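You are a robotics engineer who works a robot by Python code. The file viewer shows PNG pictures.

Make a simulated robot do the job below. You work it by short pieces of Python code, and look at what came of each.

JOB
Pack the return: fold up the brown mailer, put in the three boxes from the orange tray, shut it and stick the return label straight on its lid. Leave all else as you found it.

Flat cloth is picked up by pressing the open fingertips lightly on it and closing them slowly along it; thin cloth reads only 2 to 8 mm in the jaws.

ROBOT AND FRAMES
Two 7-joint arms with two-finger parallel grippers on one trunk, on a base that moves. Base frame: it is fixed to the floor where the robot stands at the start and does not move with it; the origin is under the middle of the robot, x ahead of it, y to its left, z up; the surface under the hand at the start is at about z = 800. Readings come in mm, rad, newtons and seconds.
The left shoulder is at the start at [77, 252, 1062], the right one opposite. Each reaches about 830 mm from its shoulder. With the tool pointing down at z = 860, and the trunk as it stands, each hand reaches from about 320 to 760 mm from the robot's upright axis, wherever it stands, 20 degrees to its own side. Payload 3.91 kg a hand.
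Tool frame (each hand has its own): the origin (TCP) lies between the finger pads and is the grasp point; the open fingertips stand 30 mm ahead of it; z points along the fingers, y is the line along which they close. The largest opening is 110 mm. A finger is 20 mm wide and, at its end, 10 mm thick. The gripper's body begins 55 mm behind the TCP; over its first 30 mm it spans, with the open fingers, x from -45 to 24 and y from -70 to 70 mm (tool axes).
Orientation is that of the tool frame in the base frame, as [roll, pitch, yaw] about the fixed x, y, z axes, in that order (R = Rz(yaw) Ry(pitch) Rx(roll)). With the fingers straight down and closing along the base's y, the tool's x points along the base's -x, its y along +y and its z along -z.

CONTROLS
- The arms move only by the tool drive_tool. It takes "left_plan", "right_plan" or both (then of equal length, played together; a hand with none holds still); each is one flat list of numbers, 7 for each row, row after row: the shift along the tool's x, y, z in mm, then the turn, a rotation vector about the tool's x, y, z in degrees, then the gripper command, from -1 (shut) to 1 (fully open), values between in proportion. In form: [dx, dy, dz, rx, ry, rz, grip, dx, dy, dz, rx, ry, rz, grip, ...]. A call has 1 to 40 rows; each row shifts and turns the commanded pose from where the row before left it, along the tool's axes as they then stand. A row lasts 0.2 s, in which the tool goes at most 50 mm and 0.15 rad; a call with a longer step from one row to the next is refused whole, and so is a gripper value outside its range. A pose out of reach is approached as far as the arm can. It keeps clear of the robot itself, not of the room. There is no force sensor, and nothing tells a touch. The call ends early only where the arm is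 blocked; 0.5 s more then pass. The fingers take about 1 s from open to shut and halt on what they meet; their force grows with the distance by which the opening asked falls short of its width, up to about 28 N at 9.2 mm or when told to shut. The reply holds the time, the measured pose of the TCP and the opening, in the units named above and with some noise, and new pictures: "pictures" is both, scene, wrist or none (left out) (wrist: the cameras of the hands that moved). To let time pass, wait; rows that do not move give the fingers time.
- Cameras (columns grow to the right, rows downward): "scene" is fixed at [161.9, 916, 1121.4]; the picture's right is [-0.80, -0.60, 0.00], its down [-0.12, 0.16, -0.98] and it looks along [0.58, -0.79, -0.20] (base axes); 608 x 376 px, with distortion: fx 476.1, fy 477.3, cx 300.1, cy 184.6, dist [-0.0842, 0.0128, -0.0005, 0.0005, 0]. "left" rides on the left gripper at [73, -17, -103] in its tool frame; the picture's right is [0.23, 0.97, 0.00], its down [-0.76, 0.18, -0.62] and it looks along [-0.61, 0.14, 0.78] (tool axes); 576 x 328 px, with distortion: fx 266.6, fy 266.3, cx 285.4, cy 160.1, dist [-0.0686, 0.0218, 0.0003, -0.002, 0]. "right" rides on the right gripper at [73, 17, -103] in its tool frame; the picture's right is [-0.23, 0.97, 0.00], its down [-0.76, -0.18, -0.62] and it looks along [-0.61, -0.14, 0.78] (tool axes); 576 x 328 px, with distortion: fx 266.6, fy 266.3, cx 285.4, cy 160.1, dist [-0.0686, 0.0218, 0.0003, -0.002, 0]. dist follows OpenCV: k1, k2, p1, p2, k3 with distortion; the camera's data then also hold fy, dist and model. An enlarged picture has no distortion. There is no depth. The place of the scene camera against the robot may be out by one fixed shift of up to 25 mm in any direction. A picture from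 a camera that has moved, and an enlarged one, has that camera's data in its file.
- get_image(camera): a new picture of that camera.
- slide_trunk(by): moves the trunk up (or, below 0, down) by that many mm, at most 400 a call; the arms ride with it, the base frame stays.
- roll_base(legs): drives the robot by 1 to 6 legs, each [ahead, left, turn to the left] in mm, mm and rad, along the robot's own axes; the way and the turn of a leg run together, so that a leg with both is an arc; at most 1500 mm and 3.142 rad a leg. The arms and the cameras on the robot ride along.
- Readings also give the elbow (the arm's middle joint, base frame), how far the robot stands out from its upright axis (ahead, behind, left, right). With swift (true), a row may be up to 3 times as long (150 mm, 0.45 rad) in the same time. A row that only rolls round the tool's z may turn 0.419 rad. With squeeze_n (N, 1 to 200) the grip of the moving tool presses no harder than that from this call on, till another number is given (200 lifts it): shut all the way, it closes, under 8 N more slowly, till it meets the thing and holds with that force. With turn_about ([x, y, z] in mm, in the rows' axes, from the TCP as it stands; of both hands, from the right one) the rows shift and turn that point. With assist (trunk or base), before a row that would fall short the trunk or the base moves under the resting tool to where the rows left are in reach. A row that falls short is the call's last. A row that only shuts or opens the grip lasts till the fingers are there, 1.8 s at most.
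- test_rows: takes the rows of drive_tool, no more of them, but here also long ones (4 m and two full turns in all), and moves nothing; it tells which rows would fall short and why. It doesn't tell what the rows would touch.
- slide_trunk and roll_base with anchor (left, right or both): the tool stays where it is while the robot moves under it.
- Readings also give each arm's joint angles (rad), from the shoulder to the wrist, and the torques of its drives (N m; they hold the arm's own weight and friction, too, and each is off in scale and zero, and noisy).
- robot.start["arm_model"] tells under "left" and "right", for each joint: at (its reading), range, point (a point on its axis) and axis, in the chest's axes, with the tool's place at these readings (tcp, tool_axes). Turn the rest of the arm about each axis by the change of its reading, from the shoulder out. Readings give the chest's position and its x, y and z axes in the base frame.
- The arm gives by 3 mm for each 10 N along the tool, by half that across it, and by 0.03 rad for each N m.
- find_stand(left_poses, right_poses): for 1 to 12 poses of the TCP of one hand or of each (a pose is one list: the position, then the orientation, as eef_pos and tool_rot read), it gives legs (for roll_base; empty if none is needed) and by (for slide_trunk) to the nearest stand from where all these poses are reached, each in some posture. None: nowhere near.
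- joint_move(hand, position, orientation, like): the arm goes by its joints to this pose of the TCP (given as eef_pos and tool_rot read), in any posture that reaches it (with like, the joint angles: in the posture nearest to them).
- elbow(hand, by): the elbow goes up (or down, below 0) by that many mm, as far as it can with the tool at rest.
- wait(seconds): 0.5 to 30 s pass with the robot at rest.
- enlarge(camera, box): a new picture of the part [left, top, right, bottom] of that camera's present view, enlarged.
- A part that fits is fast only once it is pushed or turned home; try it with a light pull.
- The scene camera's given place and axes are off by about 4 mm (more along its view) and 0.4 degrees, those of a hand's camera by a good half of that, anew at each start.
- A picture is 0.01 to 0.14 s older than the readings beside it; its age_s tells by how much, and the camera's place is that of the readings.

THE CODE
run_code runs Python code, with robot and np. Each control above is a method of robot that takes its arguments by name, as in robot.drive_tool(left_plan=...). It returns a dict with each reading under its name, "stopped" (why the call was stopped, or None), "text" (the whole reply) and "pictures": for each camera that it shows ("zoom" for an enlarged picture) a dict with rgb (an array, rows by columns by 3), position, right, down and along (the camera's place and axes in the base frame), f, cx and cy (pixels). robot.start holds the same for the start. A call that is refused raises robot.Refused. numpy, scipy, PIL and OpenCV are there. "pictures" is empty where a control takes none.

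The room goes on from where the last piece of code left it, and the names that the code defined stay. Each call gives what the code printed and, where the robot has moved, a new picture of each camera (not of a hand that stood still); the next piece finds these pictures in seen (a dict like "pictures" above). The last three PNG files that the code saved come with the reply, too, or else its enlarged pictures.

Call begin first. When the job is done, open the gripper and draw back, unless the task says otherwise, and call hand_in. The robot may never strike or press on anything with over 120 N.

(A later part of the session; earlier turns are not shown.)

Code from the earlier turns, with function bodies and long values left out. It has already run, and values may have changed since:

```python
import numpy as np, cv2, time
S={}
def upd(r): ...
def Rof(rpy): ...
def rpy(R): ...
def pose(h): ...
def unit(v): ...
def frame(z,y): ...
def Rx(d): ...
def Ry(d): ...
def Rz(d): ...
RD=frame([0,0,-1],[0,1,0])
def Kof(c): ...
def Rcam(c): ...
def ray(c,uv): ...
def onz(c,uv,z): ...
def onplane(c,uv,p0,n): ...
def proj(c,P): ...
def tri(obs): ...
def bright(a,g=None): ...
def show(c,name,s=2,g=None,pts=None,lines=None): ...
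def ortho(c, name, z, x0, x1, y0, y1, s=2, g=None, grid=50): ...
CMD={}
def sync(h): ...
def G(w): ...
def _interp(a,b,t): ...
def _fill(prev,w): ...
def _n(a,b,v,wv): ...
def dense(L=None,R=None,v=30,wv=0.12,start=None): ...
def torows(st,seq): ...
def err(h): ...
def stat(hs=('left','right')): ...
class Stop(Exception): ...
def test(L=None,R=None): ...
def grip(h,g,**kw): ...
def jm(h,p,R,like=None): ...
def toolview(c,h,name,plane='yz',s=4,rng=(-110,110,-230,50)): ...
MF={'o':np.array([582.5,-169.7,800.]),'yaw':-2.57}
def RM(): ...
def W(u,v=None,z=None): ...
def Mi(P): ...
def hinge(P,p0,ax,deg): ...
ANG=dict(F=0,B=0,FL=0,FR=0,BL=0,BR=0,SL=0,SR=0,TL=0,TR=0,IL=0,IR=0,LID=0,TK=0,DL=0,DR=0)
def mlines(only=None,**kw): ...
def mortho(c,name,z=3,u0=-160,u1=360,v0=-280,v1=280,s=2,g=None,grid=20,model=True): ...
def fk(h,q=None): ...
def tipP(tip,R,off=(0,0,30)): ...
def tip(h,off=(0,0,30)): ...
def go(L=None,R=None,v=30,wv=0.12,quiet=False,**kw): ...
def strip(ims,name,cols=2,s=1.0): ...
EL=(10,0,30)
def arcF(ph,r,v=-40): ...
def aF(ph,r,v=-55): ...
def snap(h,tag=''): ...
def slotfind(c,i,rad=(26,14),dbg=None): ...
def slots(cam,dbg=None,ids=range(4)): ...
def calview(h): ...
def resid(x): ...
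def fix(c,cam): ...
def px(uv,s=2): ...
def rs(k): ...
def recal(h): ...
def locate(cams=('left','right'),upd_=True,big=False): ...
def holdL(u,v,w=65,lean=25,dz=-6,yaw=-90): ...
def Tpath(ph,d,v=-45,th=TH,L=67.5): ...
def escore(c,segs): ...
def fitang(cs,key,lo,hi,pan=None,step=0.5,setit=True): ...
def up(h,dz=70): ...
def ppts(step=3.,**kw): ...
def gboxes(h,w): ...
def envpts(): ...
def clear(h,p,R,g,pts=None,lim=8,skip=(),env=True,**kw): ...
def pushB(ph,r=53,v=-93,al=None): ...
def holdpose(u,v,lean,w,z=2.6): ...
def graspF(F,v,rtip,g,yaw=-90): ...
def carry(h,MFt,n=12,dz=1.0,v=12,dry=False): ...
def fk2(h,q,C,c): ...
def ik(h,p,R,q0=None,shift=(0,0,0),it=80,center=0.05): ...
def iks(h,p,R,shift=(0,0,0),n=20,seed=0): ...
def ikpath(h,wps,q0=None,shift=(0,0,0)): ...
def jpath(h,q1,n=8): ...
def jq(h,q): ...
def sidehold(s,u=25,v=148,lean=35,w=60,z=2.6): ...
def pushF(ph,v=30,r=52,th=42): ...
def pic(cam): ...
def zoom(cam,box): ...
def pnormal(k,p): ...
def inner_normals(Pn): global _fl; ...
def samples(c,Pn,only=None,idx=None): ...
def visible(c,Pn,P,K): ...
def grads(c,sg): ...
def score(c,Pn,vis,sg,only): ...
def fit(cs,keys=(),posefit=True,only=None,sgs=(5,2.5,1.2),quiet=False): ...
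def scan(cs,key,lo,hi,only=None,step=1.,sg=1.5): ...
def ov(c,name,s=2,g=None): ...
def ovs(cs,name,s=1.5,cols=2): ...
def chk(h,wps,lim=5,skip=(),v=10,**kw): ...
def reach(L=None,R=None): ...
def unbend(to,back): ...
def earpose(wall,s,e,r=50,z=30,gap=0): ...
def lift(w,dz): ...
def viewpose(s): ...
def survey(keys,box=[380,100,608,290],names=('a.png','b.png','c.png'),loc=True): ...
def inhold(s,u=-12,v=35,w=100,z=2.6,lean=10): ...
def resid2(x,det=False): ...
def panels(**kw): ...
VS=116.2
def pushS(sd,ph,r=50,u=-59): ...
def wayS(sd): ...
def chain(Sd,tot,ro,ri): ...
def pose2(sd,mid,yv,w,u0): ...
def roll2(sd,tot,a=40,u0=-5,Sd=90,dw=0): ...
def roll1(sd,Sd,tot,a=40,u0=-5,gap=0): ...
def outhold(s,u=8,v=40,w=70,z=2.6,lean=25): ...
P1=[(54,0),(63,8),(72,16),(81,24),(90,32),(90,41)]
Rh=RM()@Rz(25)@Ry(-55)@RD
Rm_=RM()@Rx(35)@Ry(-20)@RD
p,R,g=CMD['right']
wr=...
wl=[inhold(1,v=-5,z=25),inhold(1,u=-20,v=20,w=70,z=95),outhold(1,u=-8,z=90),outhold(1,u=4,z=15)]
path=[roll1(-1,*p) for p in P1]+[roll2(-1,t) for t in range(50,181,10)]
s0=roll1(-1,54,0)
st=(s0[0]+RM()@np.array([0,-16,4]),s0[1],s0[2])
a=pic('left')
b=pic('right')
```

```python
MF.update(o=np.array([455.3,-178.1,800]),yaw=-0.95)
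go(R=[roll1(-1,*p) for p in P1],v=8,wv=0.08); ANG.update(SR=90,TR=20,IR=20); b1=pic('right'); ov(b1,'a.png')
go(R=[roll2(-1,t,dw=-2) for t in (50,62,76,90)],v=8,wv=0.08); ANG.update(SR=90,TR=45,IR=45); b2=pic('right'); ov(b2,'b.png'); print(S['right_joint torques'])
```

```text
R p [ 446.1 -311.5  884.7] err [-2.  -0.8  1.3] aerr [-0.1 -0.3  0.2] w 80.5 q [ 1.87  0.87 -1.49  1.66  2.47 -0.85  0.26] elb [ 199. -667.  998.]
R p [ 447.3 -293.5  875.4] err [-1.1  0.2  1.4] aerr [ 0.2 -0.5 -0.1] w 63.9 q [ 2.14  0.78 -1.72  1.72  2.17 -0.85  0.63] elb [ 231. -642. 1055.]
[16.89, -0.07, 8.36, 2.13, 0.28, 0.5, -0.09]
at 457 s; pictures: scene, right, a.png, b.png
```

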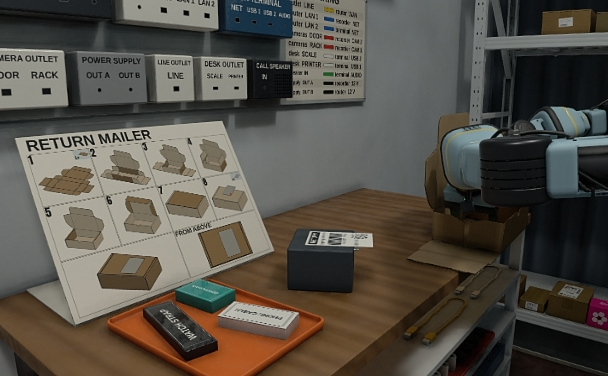

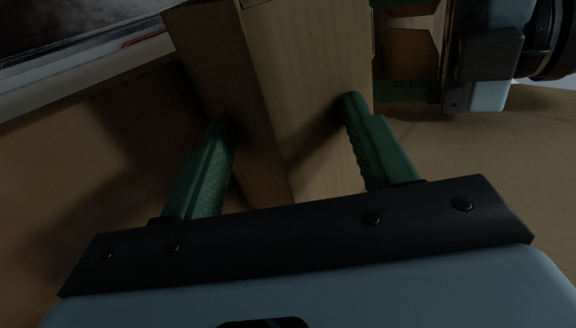

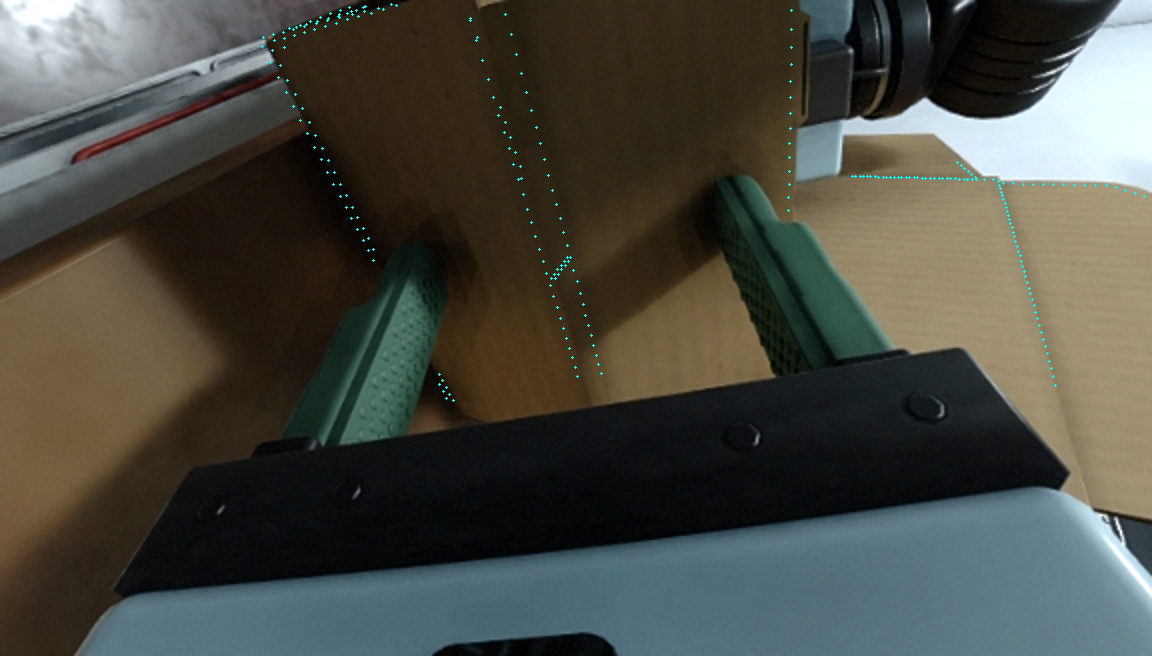

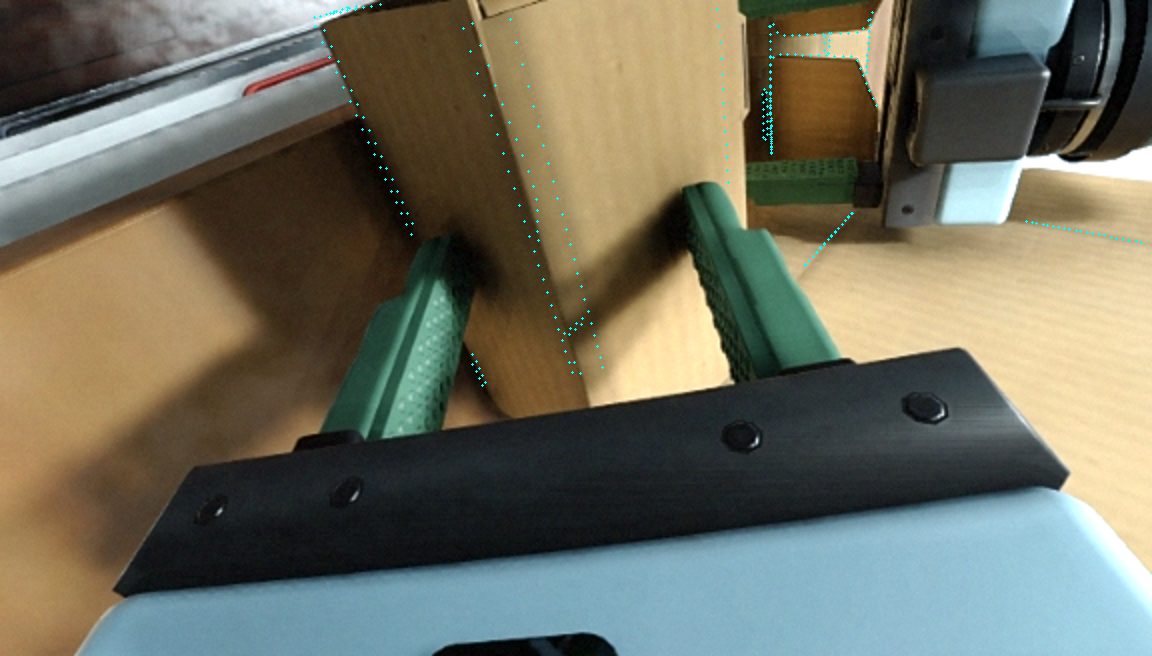

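```python
go(R=[roll2(-1,t,dw=-2) for t in (100,110,120,130,140,150)],v=8,wv=0.08); ANG.update(SR=90,TR=85,IR=65); b2=pic('right'); ov(b2,'b.png'); print(S['right_joint torques']); show(zoom('left',[170,140,370,240]),'a.png')
```

```text
R p [ 447.  -288.7  865.9] err [-1.5  0.1  3.3] aerr [-0.4 -0.3  0.1] w 29.7 q [ 2.36  0.53 -1.95  1.67  1.89 -1.08  1.  ] elb [ 271. -576. 1125.]
[16.6, 0.51, 6.43, -0.16, -0.17, 0.44, -0.12]
at 460 s; pictures: scene, right, b.png, a.png
```

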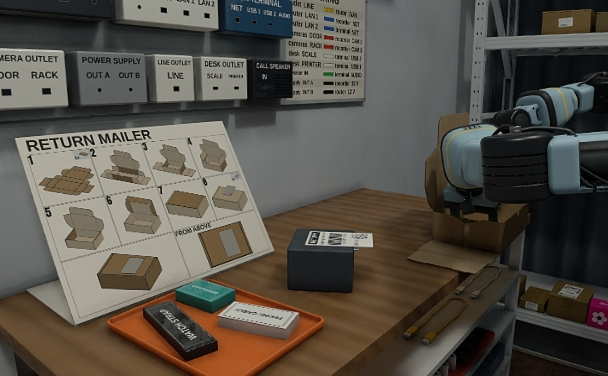

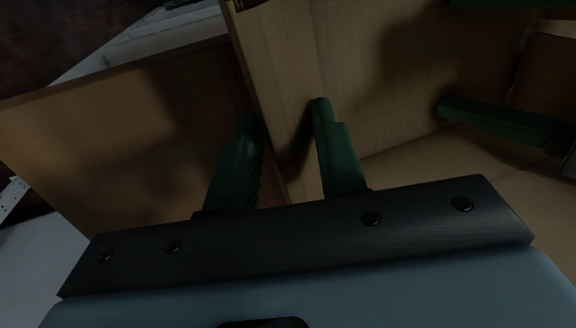

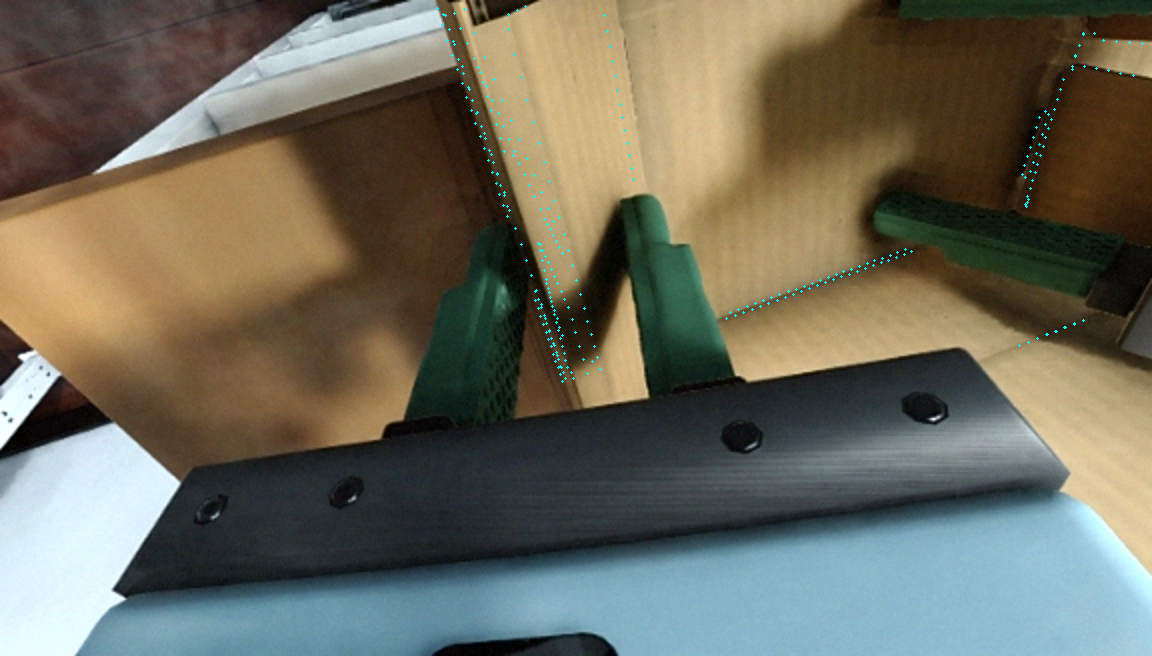

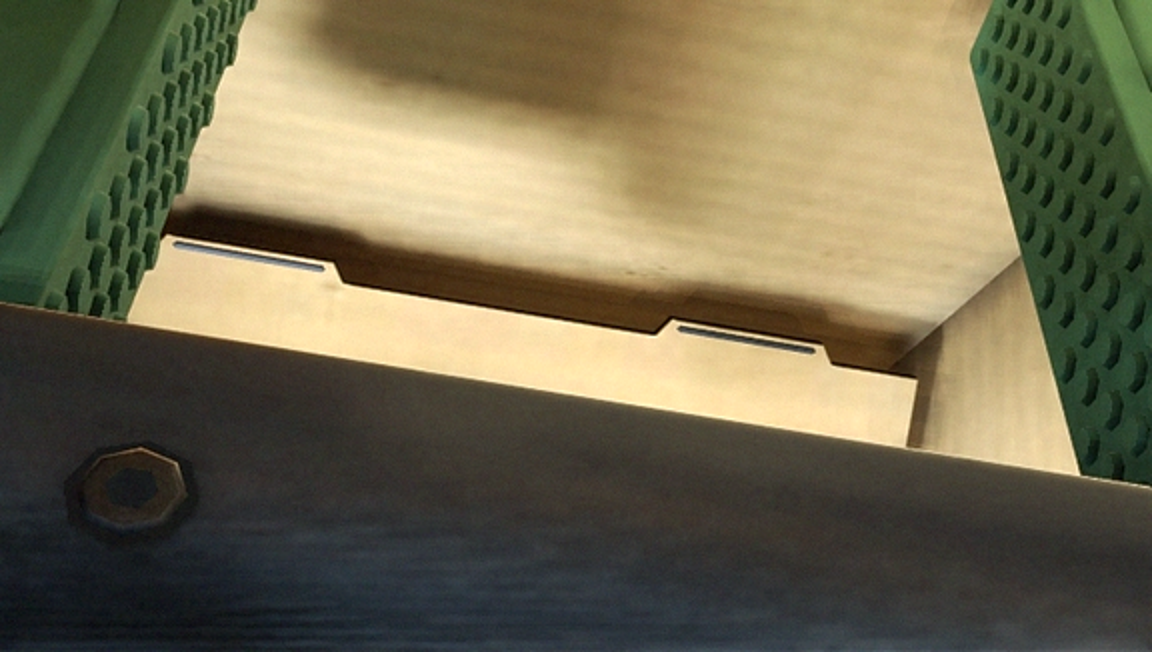

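```python
ims=[]
for ts in ((157,164),(170,175),(180,)):
    go(R=[lift(roll2(-1,t,dw=-3),3) for t in ts],v=8,wv=0.08); ims.append(zoom('left',[170,140,370,240]))
grip('right',-1); ims.append(zoom('left',[170,140,370,240])); strip(ims,'a.png'); ANG.update(TR=90,IR=90); ov(pic('right'),'b.png')
```

```text
R p [ 446.9 -289.2  865.5] err [-1.6  0.3  1.7] aerr [ 0.1 -0.4  0.1] w 20.5 q [ 2.39  0.47 -1.98  1.66  1.86 -1.14  1.05] elb [ 276. -560. 1140.]
R p [ 448.  -286.6  866.8] err [-0.4  3.8  3.8] aerr [ 1.  -0.4  0.2] w 19.3 q [ 2.41  0.42 -2.    1.64  1.84 -1.2   1.08] elb [ 284. -546. 1144.]
R p [ 446.8 -286.9  866.5] err [-1.6  3.9  3.8] aerr [ 1.6 -0.4  0.3] w 19.2 q [ 2.42  0.4  -2.    1.63  1.84 -1.22  1.09] elb [ 285. -538. 1145.]
R p [ 446.8 -286.9  866.5] err [-1.6  3.9  3.8] aerr [ 1.6 -0.4  0.3] w 19.3 q [ 2.42  0.4  -2.    1.63  1.84 -1.22  1.09] elb [ 285. -538. 1145.]
at 462 s; pictures: scene, right, a.png, b.png
```

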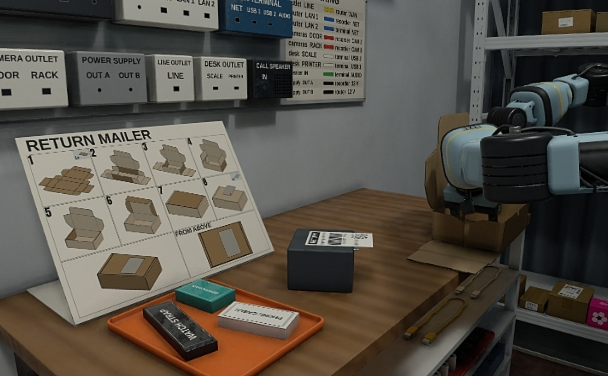

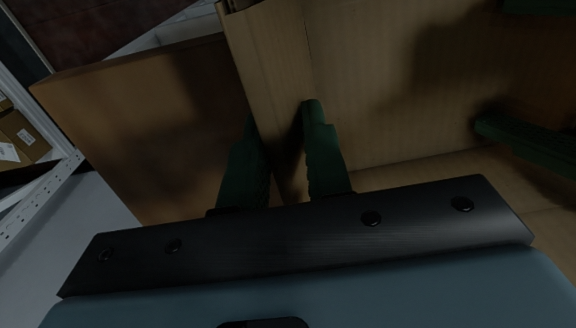

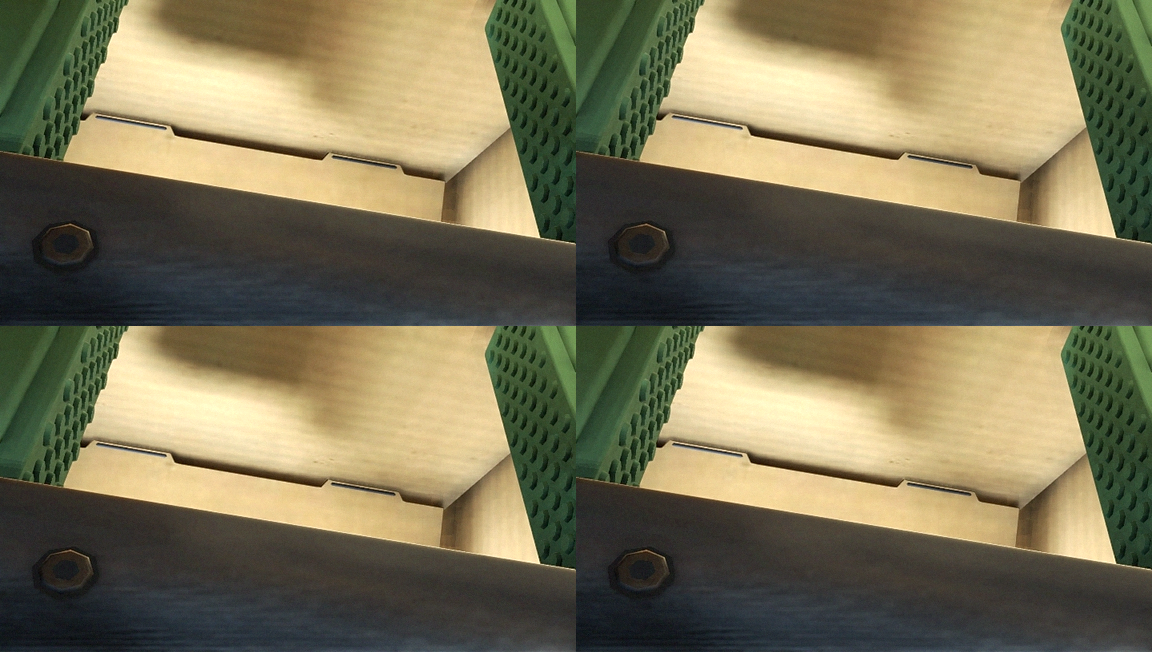

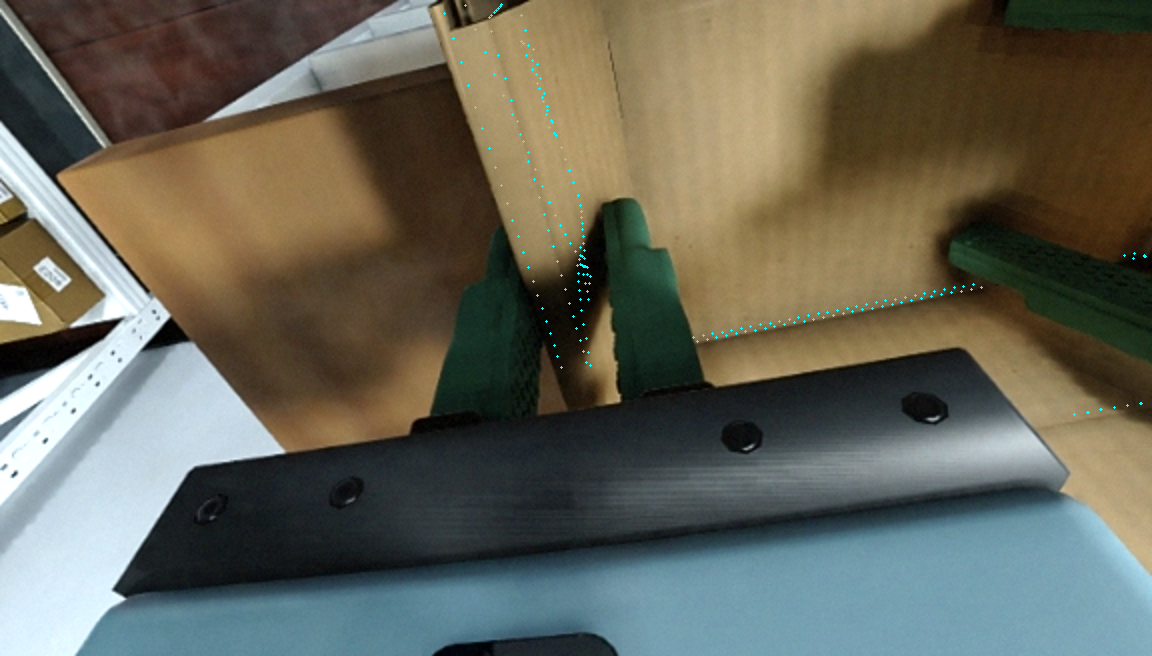

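```python
def vp(sd,w,z,u0=-5,wc=None,off=0,lean=0):
    p,R,_=pose2(sd,np.array([-1.3+off+w/2,z]),np.array([np.cos(np.radians(lean)),np.sin(np.radians(lean))]),w,u0); return p,R,G(w if wc is None else wc)
def tl(h): 
    w=S[h+'_width']; return np.round(Mi(tip(h,(0,w/2,30))),1),np.round(Mi(tip(h,(0,-w/2,30))),1)
ims=[]
go(R=[vp(-1,26,37,wc=25,off=-1)],v=5); print(tl('right'))
go(R=[vp(-1,30,26,wc=29,off=-1),vp(-1,35,13,wc=34,off=-1)],v=5); print(tl('right')); ims.append(zoom('left',[170,140,370,240]))
go(R=[vp(-1,29,12,wc=26)],v=5); print(tl('right')); ims.append(zoom('left',[170,140,370,240]))
strip(ims,'a.png'); ov(pic('right'),'b.png')
```

```text
R p [ 447.1 -282.4  868.2] err [-1.5  1.1  1.2] aerr [ 0.1 -0.3  0.2] w 26.0 q [ 2.42  0.37 -2.    1.61  1.84 -1.24  1.1 ] elb [ 287. -528. 1146.]
(array([ -6.3, -91.3,  38.2]), array([  -6.3, -117.3,   38.2]))
R p [ 447.1 -278.3  843.7] err [-1.5  0.7  0.7] aerr [ 0.  -0.   0.2] w 32.6 q [ 2.38  0.35 -2.03  1.6   1.82 -1.2   1.11] elb [ 292. -522. 1136.]
(array([ -6.6, -84. ,  13.7]), array([  -6.5, -116.6,   13.7]))
R p [ 448.9 -281.5  845.2] err [ 0.3 -0.5  3.2] aerr [-0.1 -0.1  0.2] w 29.1 q [ 2.38  0.35 -2.04  1.6   1.82 -1.2   1.11] elb [ 291. -523. 1138.]
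(array([ -4.7, -89. ,  15.2]), array([  -4.6, -118.1,   15.2]))
at 467 s; pictures: scene, right, a.png, b.png
```

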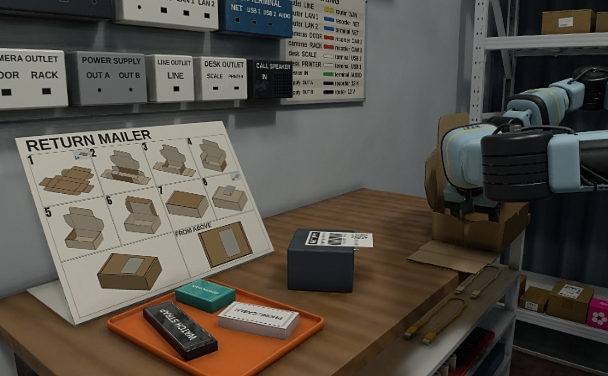

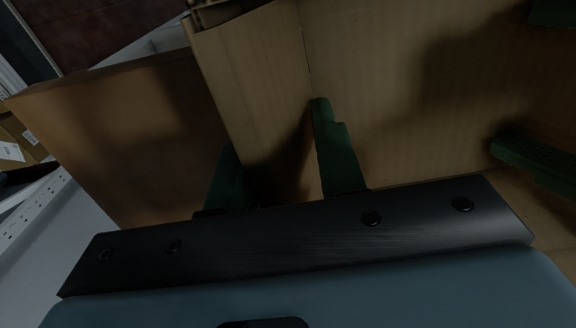

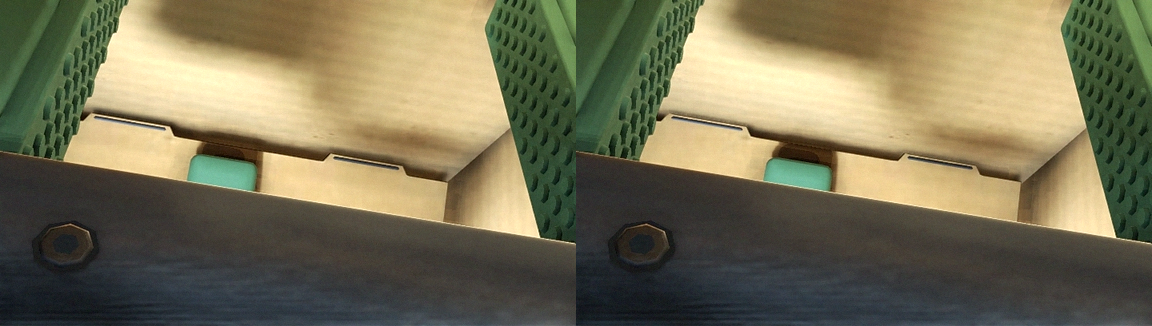

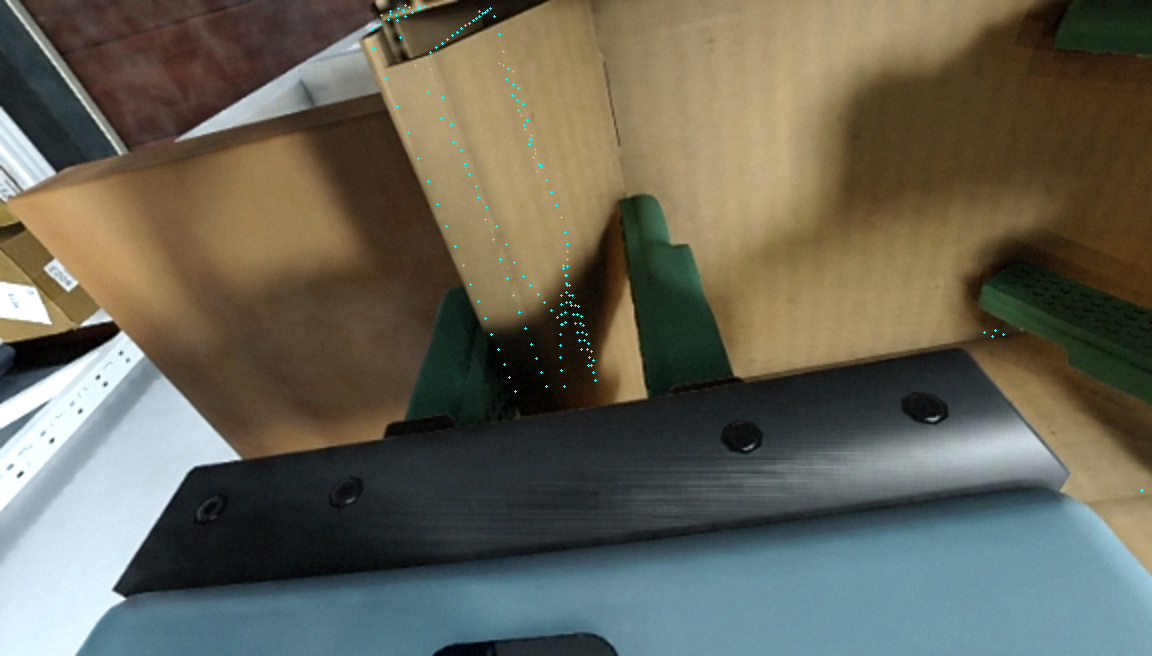

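```python
ims=[]
for wc in (18,10,0):
    w=S['right_width']
    go(R=[vp(-1,max(w-4,9.4),16,wc=wc)],v=4); print(tl('right')); ims.append(zoom('left',[170,140,370,240]))
w=S['right_width']; go(R=[vp(-1,w,16,wc=0)],v=4); print(tl('right')); ims.append(zoom('left',[170,140,370,240]))
strip(ims,'a.png'); ov(pic('right'),'b.png')
```

```text
R p [ 448.3 -283.3  846.1] err [-0.3 -0.3  0.1] aerr [ 0.5 -0.   0.2] w 24.5 q [ 2.38  0.36 -2.03  1.6   1.82 -1.2   1.1 ] elb [ 290. -528. 1136.]
(array([ -5.3, -92.8,  16.2]), array([  -5.2, -117.3,   16. ]))
R p [ 447.9 -285.9  846.8] err [-0.6 -0.6  0.8] aerr [ 0.6 -0.2  0.2] w 18.9 q [ 2.38  0.38 -2.03  1.61  1.81 -1.2   1.1 ] elb [ 290. -531. 1141.]
(array([ -5.5, -98.1,  16.9]), array([  -5.5, -117. ,   16.7]))
R p [ 448.1 -289.5  847.4] err [-0.4 -1.4  1.4] aerr [ 0.3 -0.2  0.2] w 12.4 q [ 2.38  0.38 -2.03  1.61  1.81 -1.21  1.1 ] elb [ 286. -532. 1140.]
(array([  -5.3, -105.1,   17.4]), array([  -5.2, -117.5,   17.4]))
R p [ 448.5 -290.6  847.3] err [ 0.  -1.3  1.3] aerr [-0.2 -0.2  0.2] w 8.7 q [ 2.39  0.38 -2.03  1.61  1.81 -1.21  1.1 ] elb [ 289. -533. 1136.]
(array([  -4.8, -108.4,   17.3]), array([  -4.8, -117.1,   17.3]))
at 471 s; pictures: scene, right, a.png, b.png
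```

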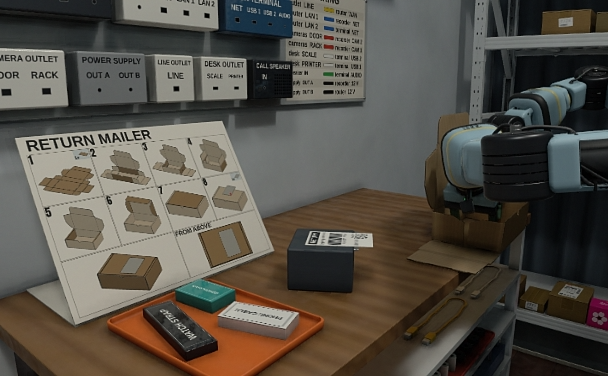

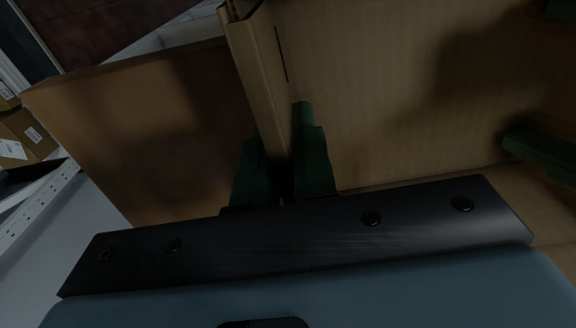

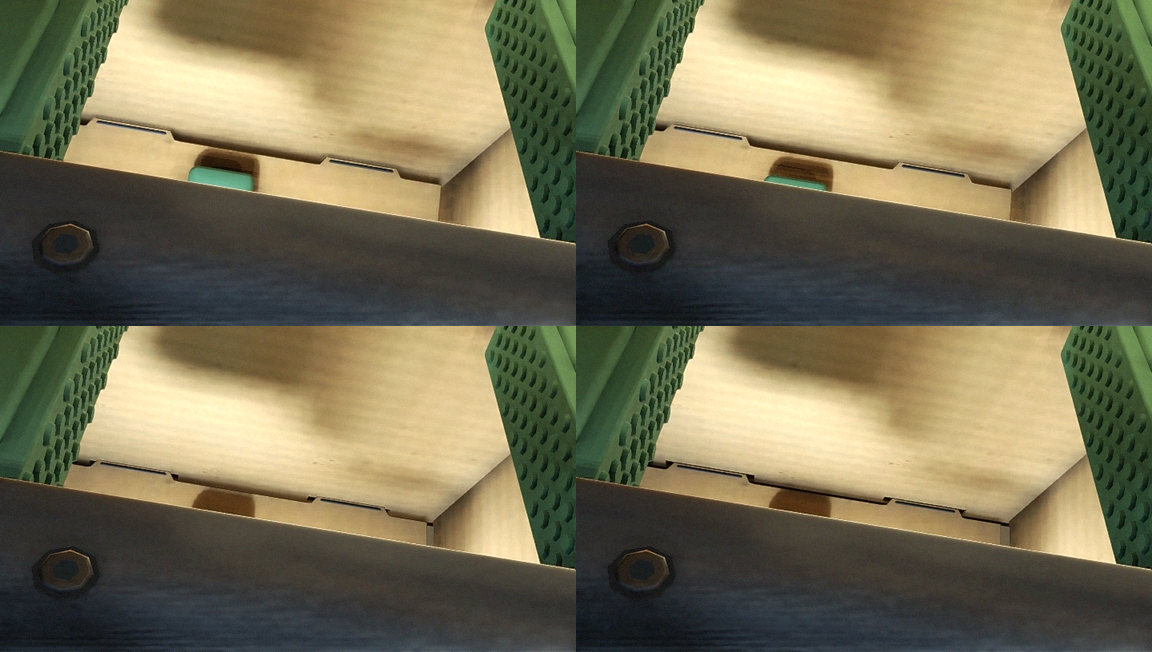

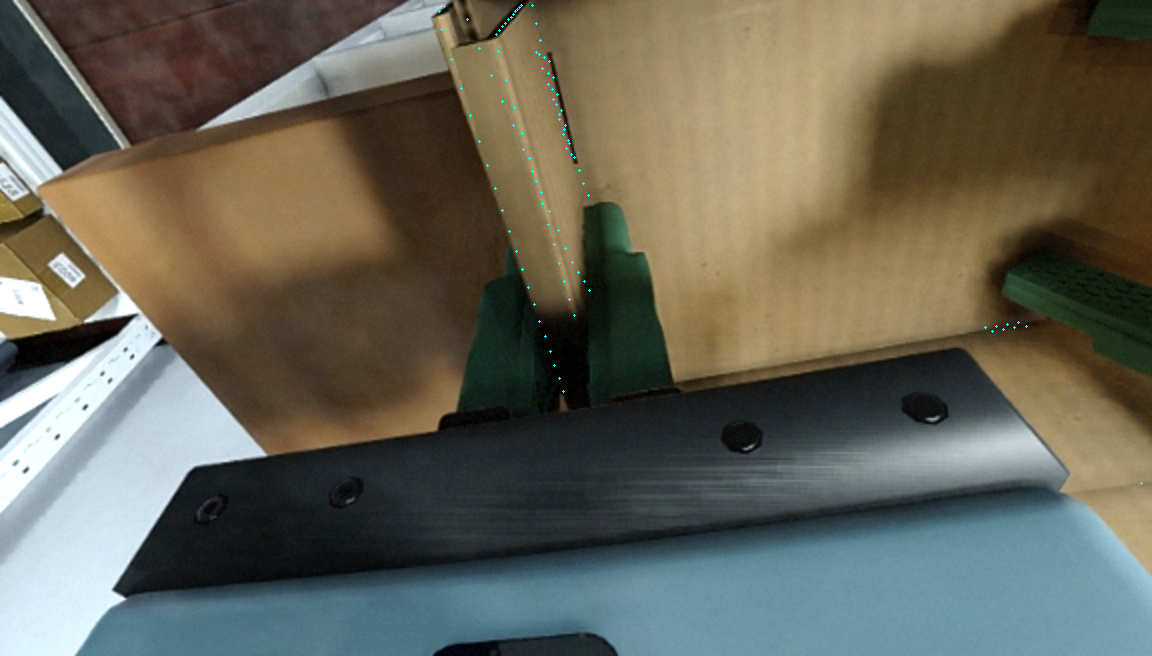

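```python
ims=[zoom('left',[185,165,345,225])]
go(R=[vp(-1,9.4,13,wc=0)],v=3,squeeze_n=14); print(tl('right')); ims.append(zoom('left',[185,165,345,225]))
go(R=[vp(-1,9.4,9,wc=0)],v=3); print(tl('right')); ims.append(zoom('left',[185,165,345,225]))
go(R=[vp(-1,9.4,6,wc=0)],v=3); print(tl('right')); ims.append(zoom('left',[185,165,345,225]))
strip(ims,'a.png'); show(zoom('right',[200,0,340,100]),'b.png')
```

```text
R p [ 448.5 -290.6  847.3] err [0.1 0.2 4.3] aerr [-0.3 -0.2  0.2] w 8.7 q [ 2.39  0.38 -2.03  1.61  1.81 -1.21  1.1 ] elb [ 288. -533. 1138.]
(array([  -4.8, -108.4,   17.3]), array([  -4.8, -117.1,   17.3]))
R p [ 448.3 -290.9  845.6] err [-0.1 -0.1  6.6] aerr [-0.4 -0.2  0.2] w 9.3 q [ 2.38  0.38 -2.03  1.61  1.8  -1.21  1.1 ] elb [ 286. -534. 1136.]
(array([  -5. , -108.4,   15.6]), array([  -5. , -117.7,   15.6]))
R p [ 447.8 -290.6  845.8] err [-0.6  0.2  9.8] aerr [-0.2 -0.3  0.1] w 9.3 q [ 2.38  0.38 -2.03  1.61  1.8  -1.21  1.1 ] elb [ 287. -533. 1135.]
(array([  -5.5, -108. ,   15.8]), array([  -5.4, -117.3,   15.8]))
at 473 s; pictures: scene, a.png, b.png
```

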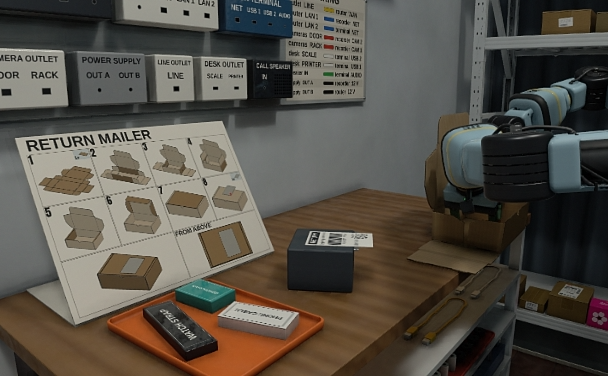

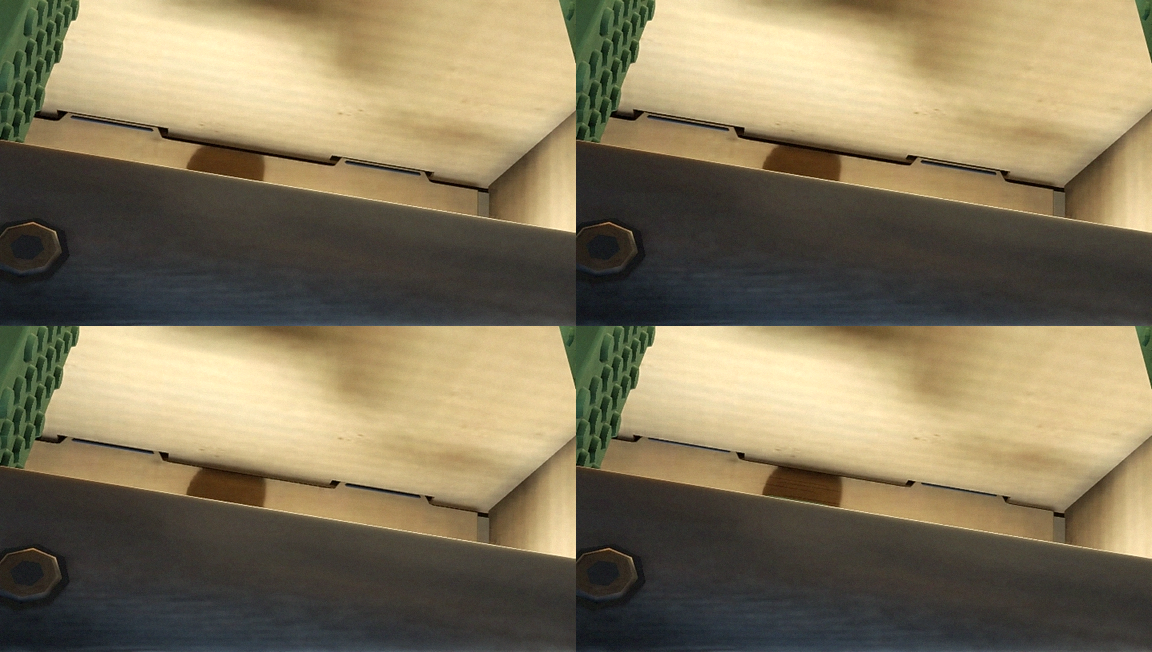

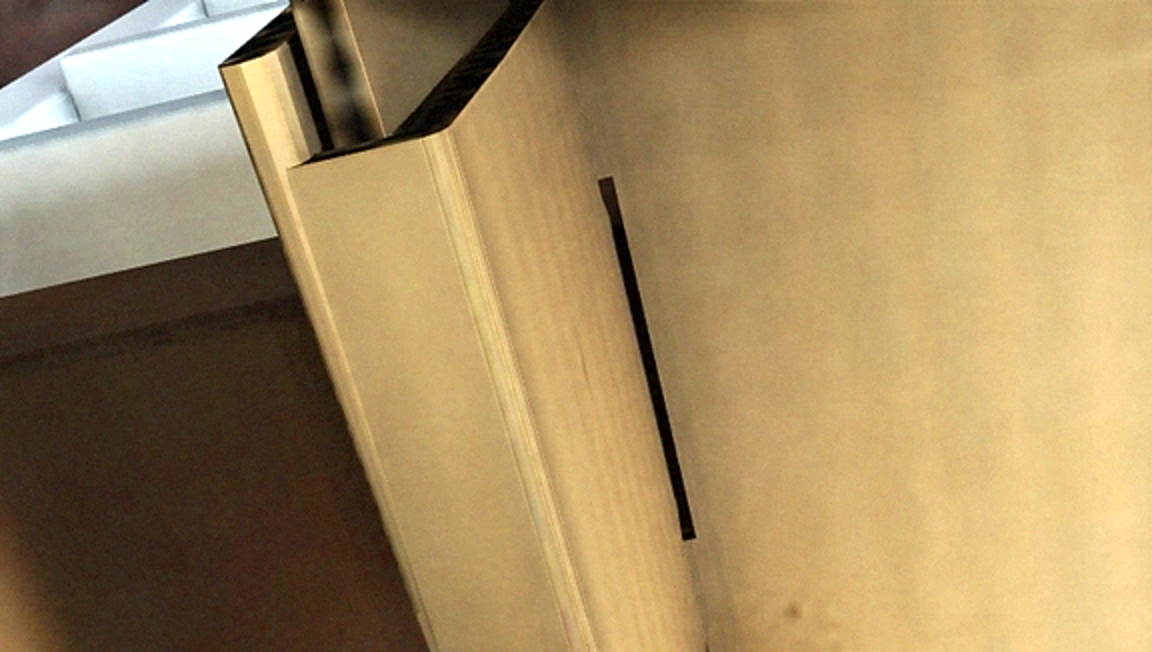

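```python
go(R=[vp(-1,9.4,13,wc=0)],v=4,quiet=True)
go(R=[vp(-1,9.4,14,wc=16)],v=4,squeeze_n=200); ims=[zoom('left',[185,165,345,225])]
go(R=[vp(-1,9.4,15,wc=30)],v=4); upd(robot.wait(seconds=1.0)); ims.append(zoom('left',[185,165,345,225])); strip(ims,'a.png')
ov(pic('right'),'b.png')
```

```text
R p [ 447.5 -289.2  844.8] err [-0.9  1.6  0.8] aerr [ 0.2 -0.1  0.1] w 16.1 q [ 2.38  0.38 -2.02  1.61  1.8  -1.21  1.1 ] elb [ 289. -532. 1136.]
R p [ 446.5 -289.3  846. ] err [-1.9  1.5  1. ] aerr [ 0.2 -0.2  0.1] w 30.2 q [ 2.38  0.38 -2.02  1.62  1.8  -1.21  1.1 ] elb [ 289. -532. 1136.]
at 476 s; pictures: scene, right, a.png, b.png
```

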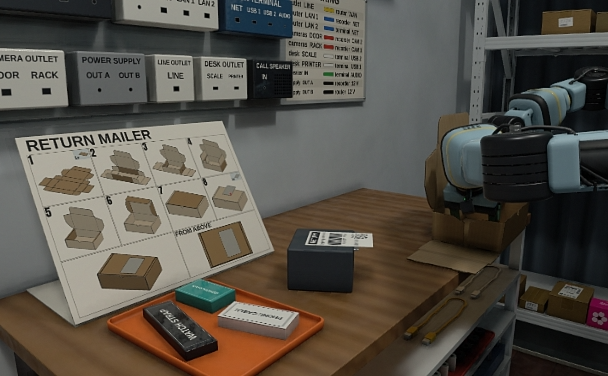

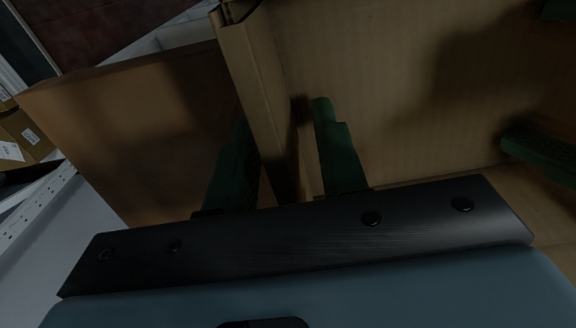

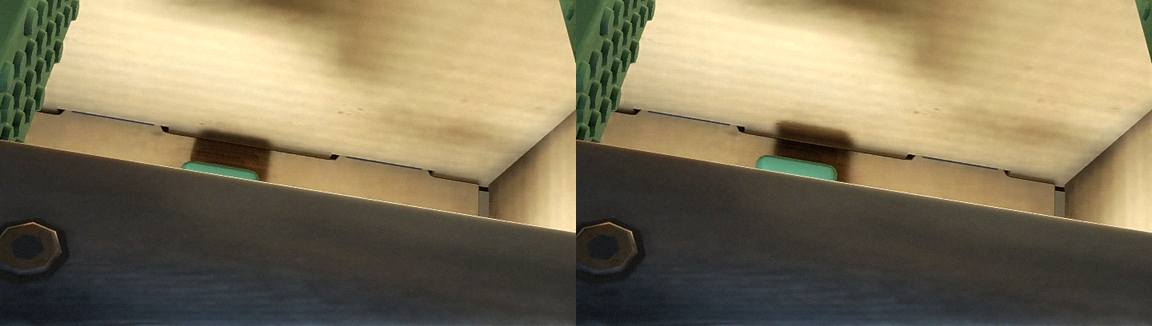

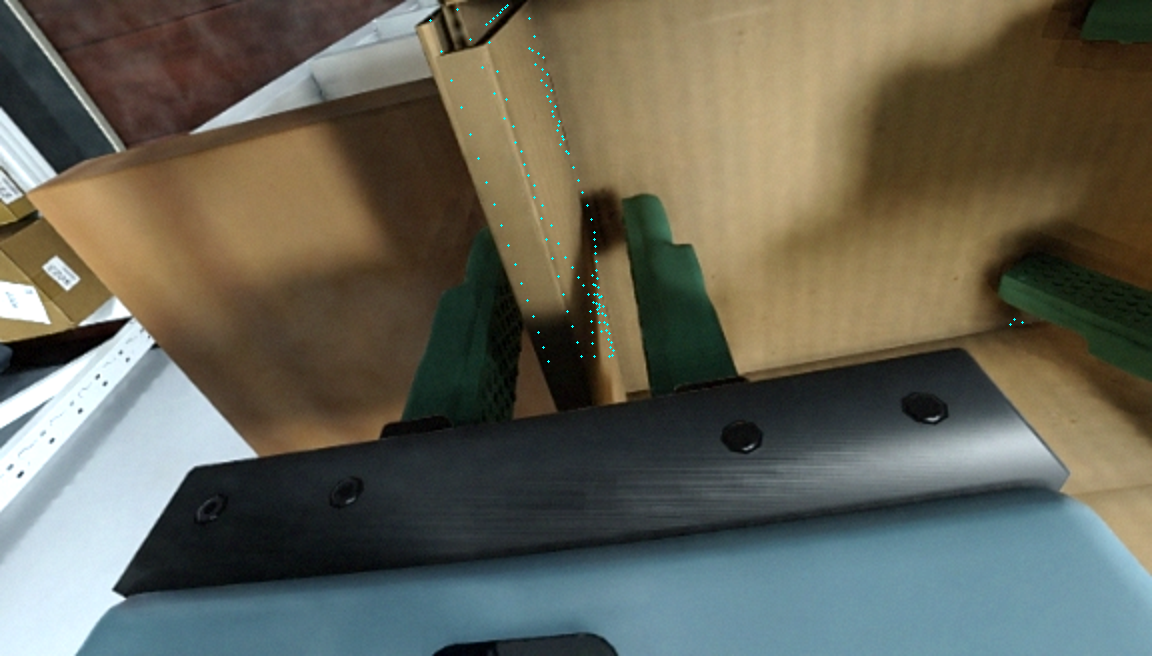

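```python
ANG.update(SR=89,TR=90,IR=90,FR=90,BR=90)
wr=[vp(-1,9.4,95,wc=30),(W(-40,-130,200),RM()@RD,G(60)),viewpose(-1)]
wl=[outhold(1,u=4,z=25),outhold(1,u=-8,z=110),(W(-40,110,200),RM()@Rz(-50)@RD,G(70)),viewpose(1)]
go(R=wr[:1],v=15,quiet=True); go(R=wr[1:],L=wl[:2],quiet=True); go(L=wl[2:],quiet=True)
a,b,s=survey(['FL','BL','F','B','SR'])
```

```text
fit o [ 454.7 -177.7] yaw -0.96 moved [0.4 2.4] 0.19 {'FL': np.float64(91.9), 'BL': np.float64(95.2), 'F': np.float64(89.2), 'B': np.float64(88.2), 'SR': np.float64(90.1)} score 1645 n [900, 860, 1409]
t 483.3
at 483 s; pictures: scene, right, left, a.png, b.png, c.png
```

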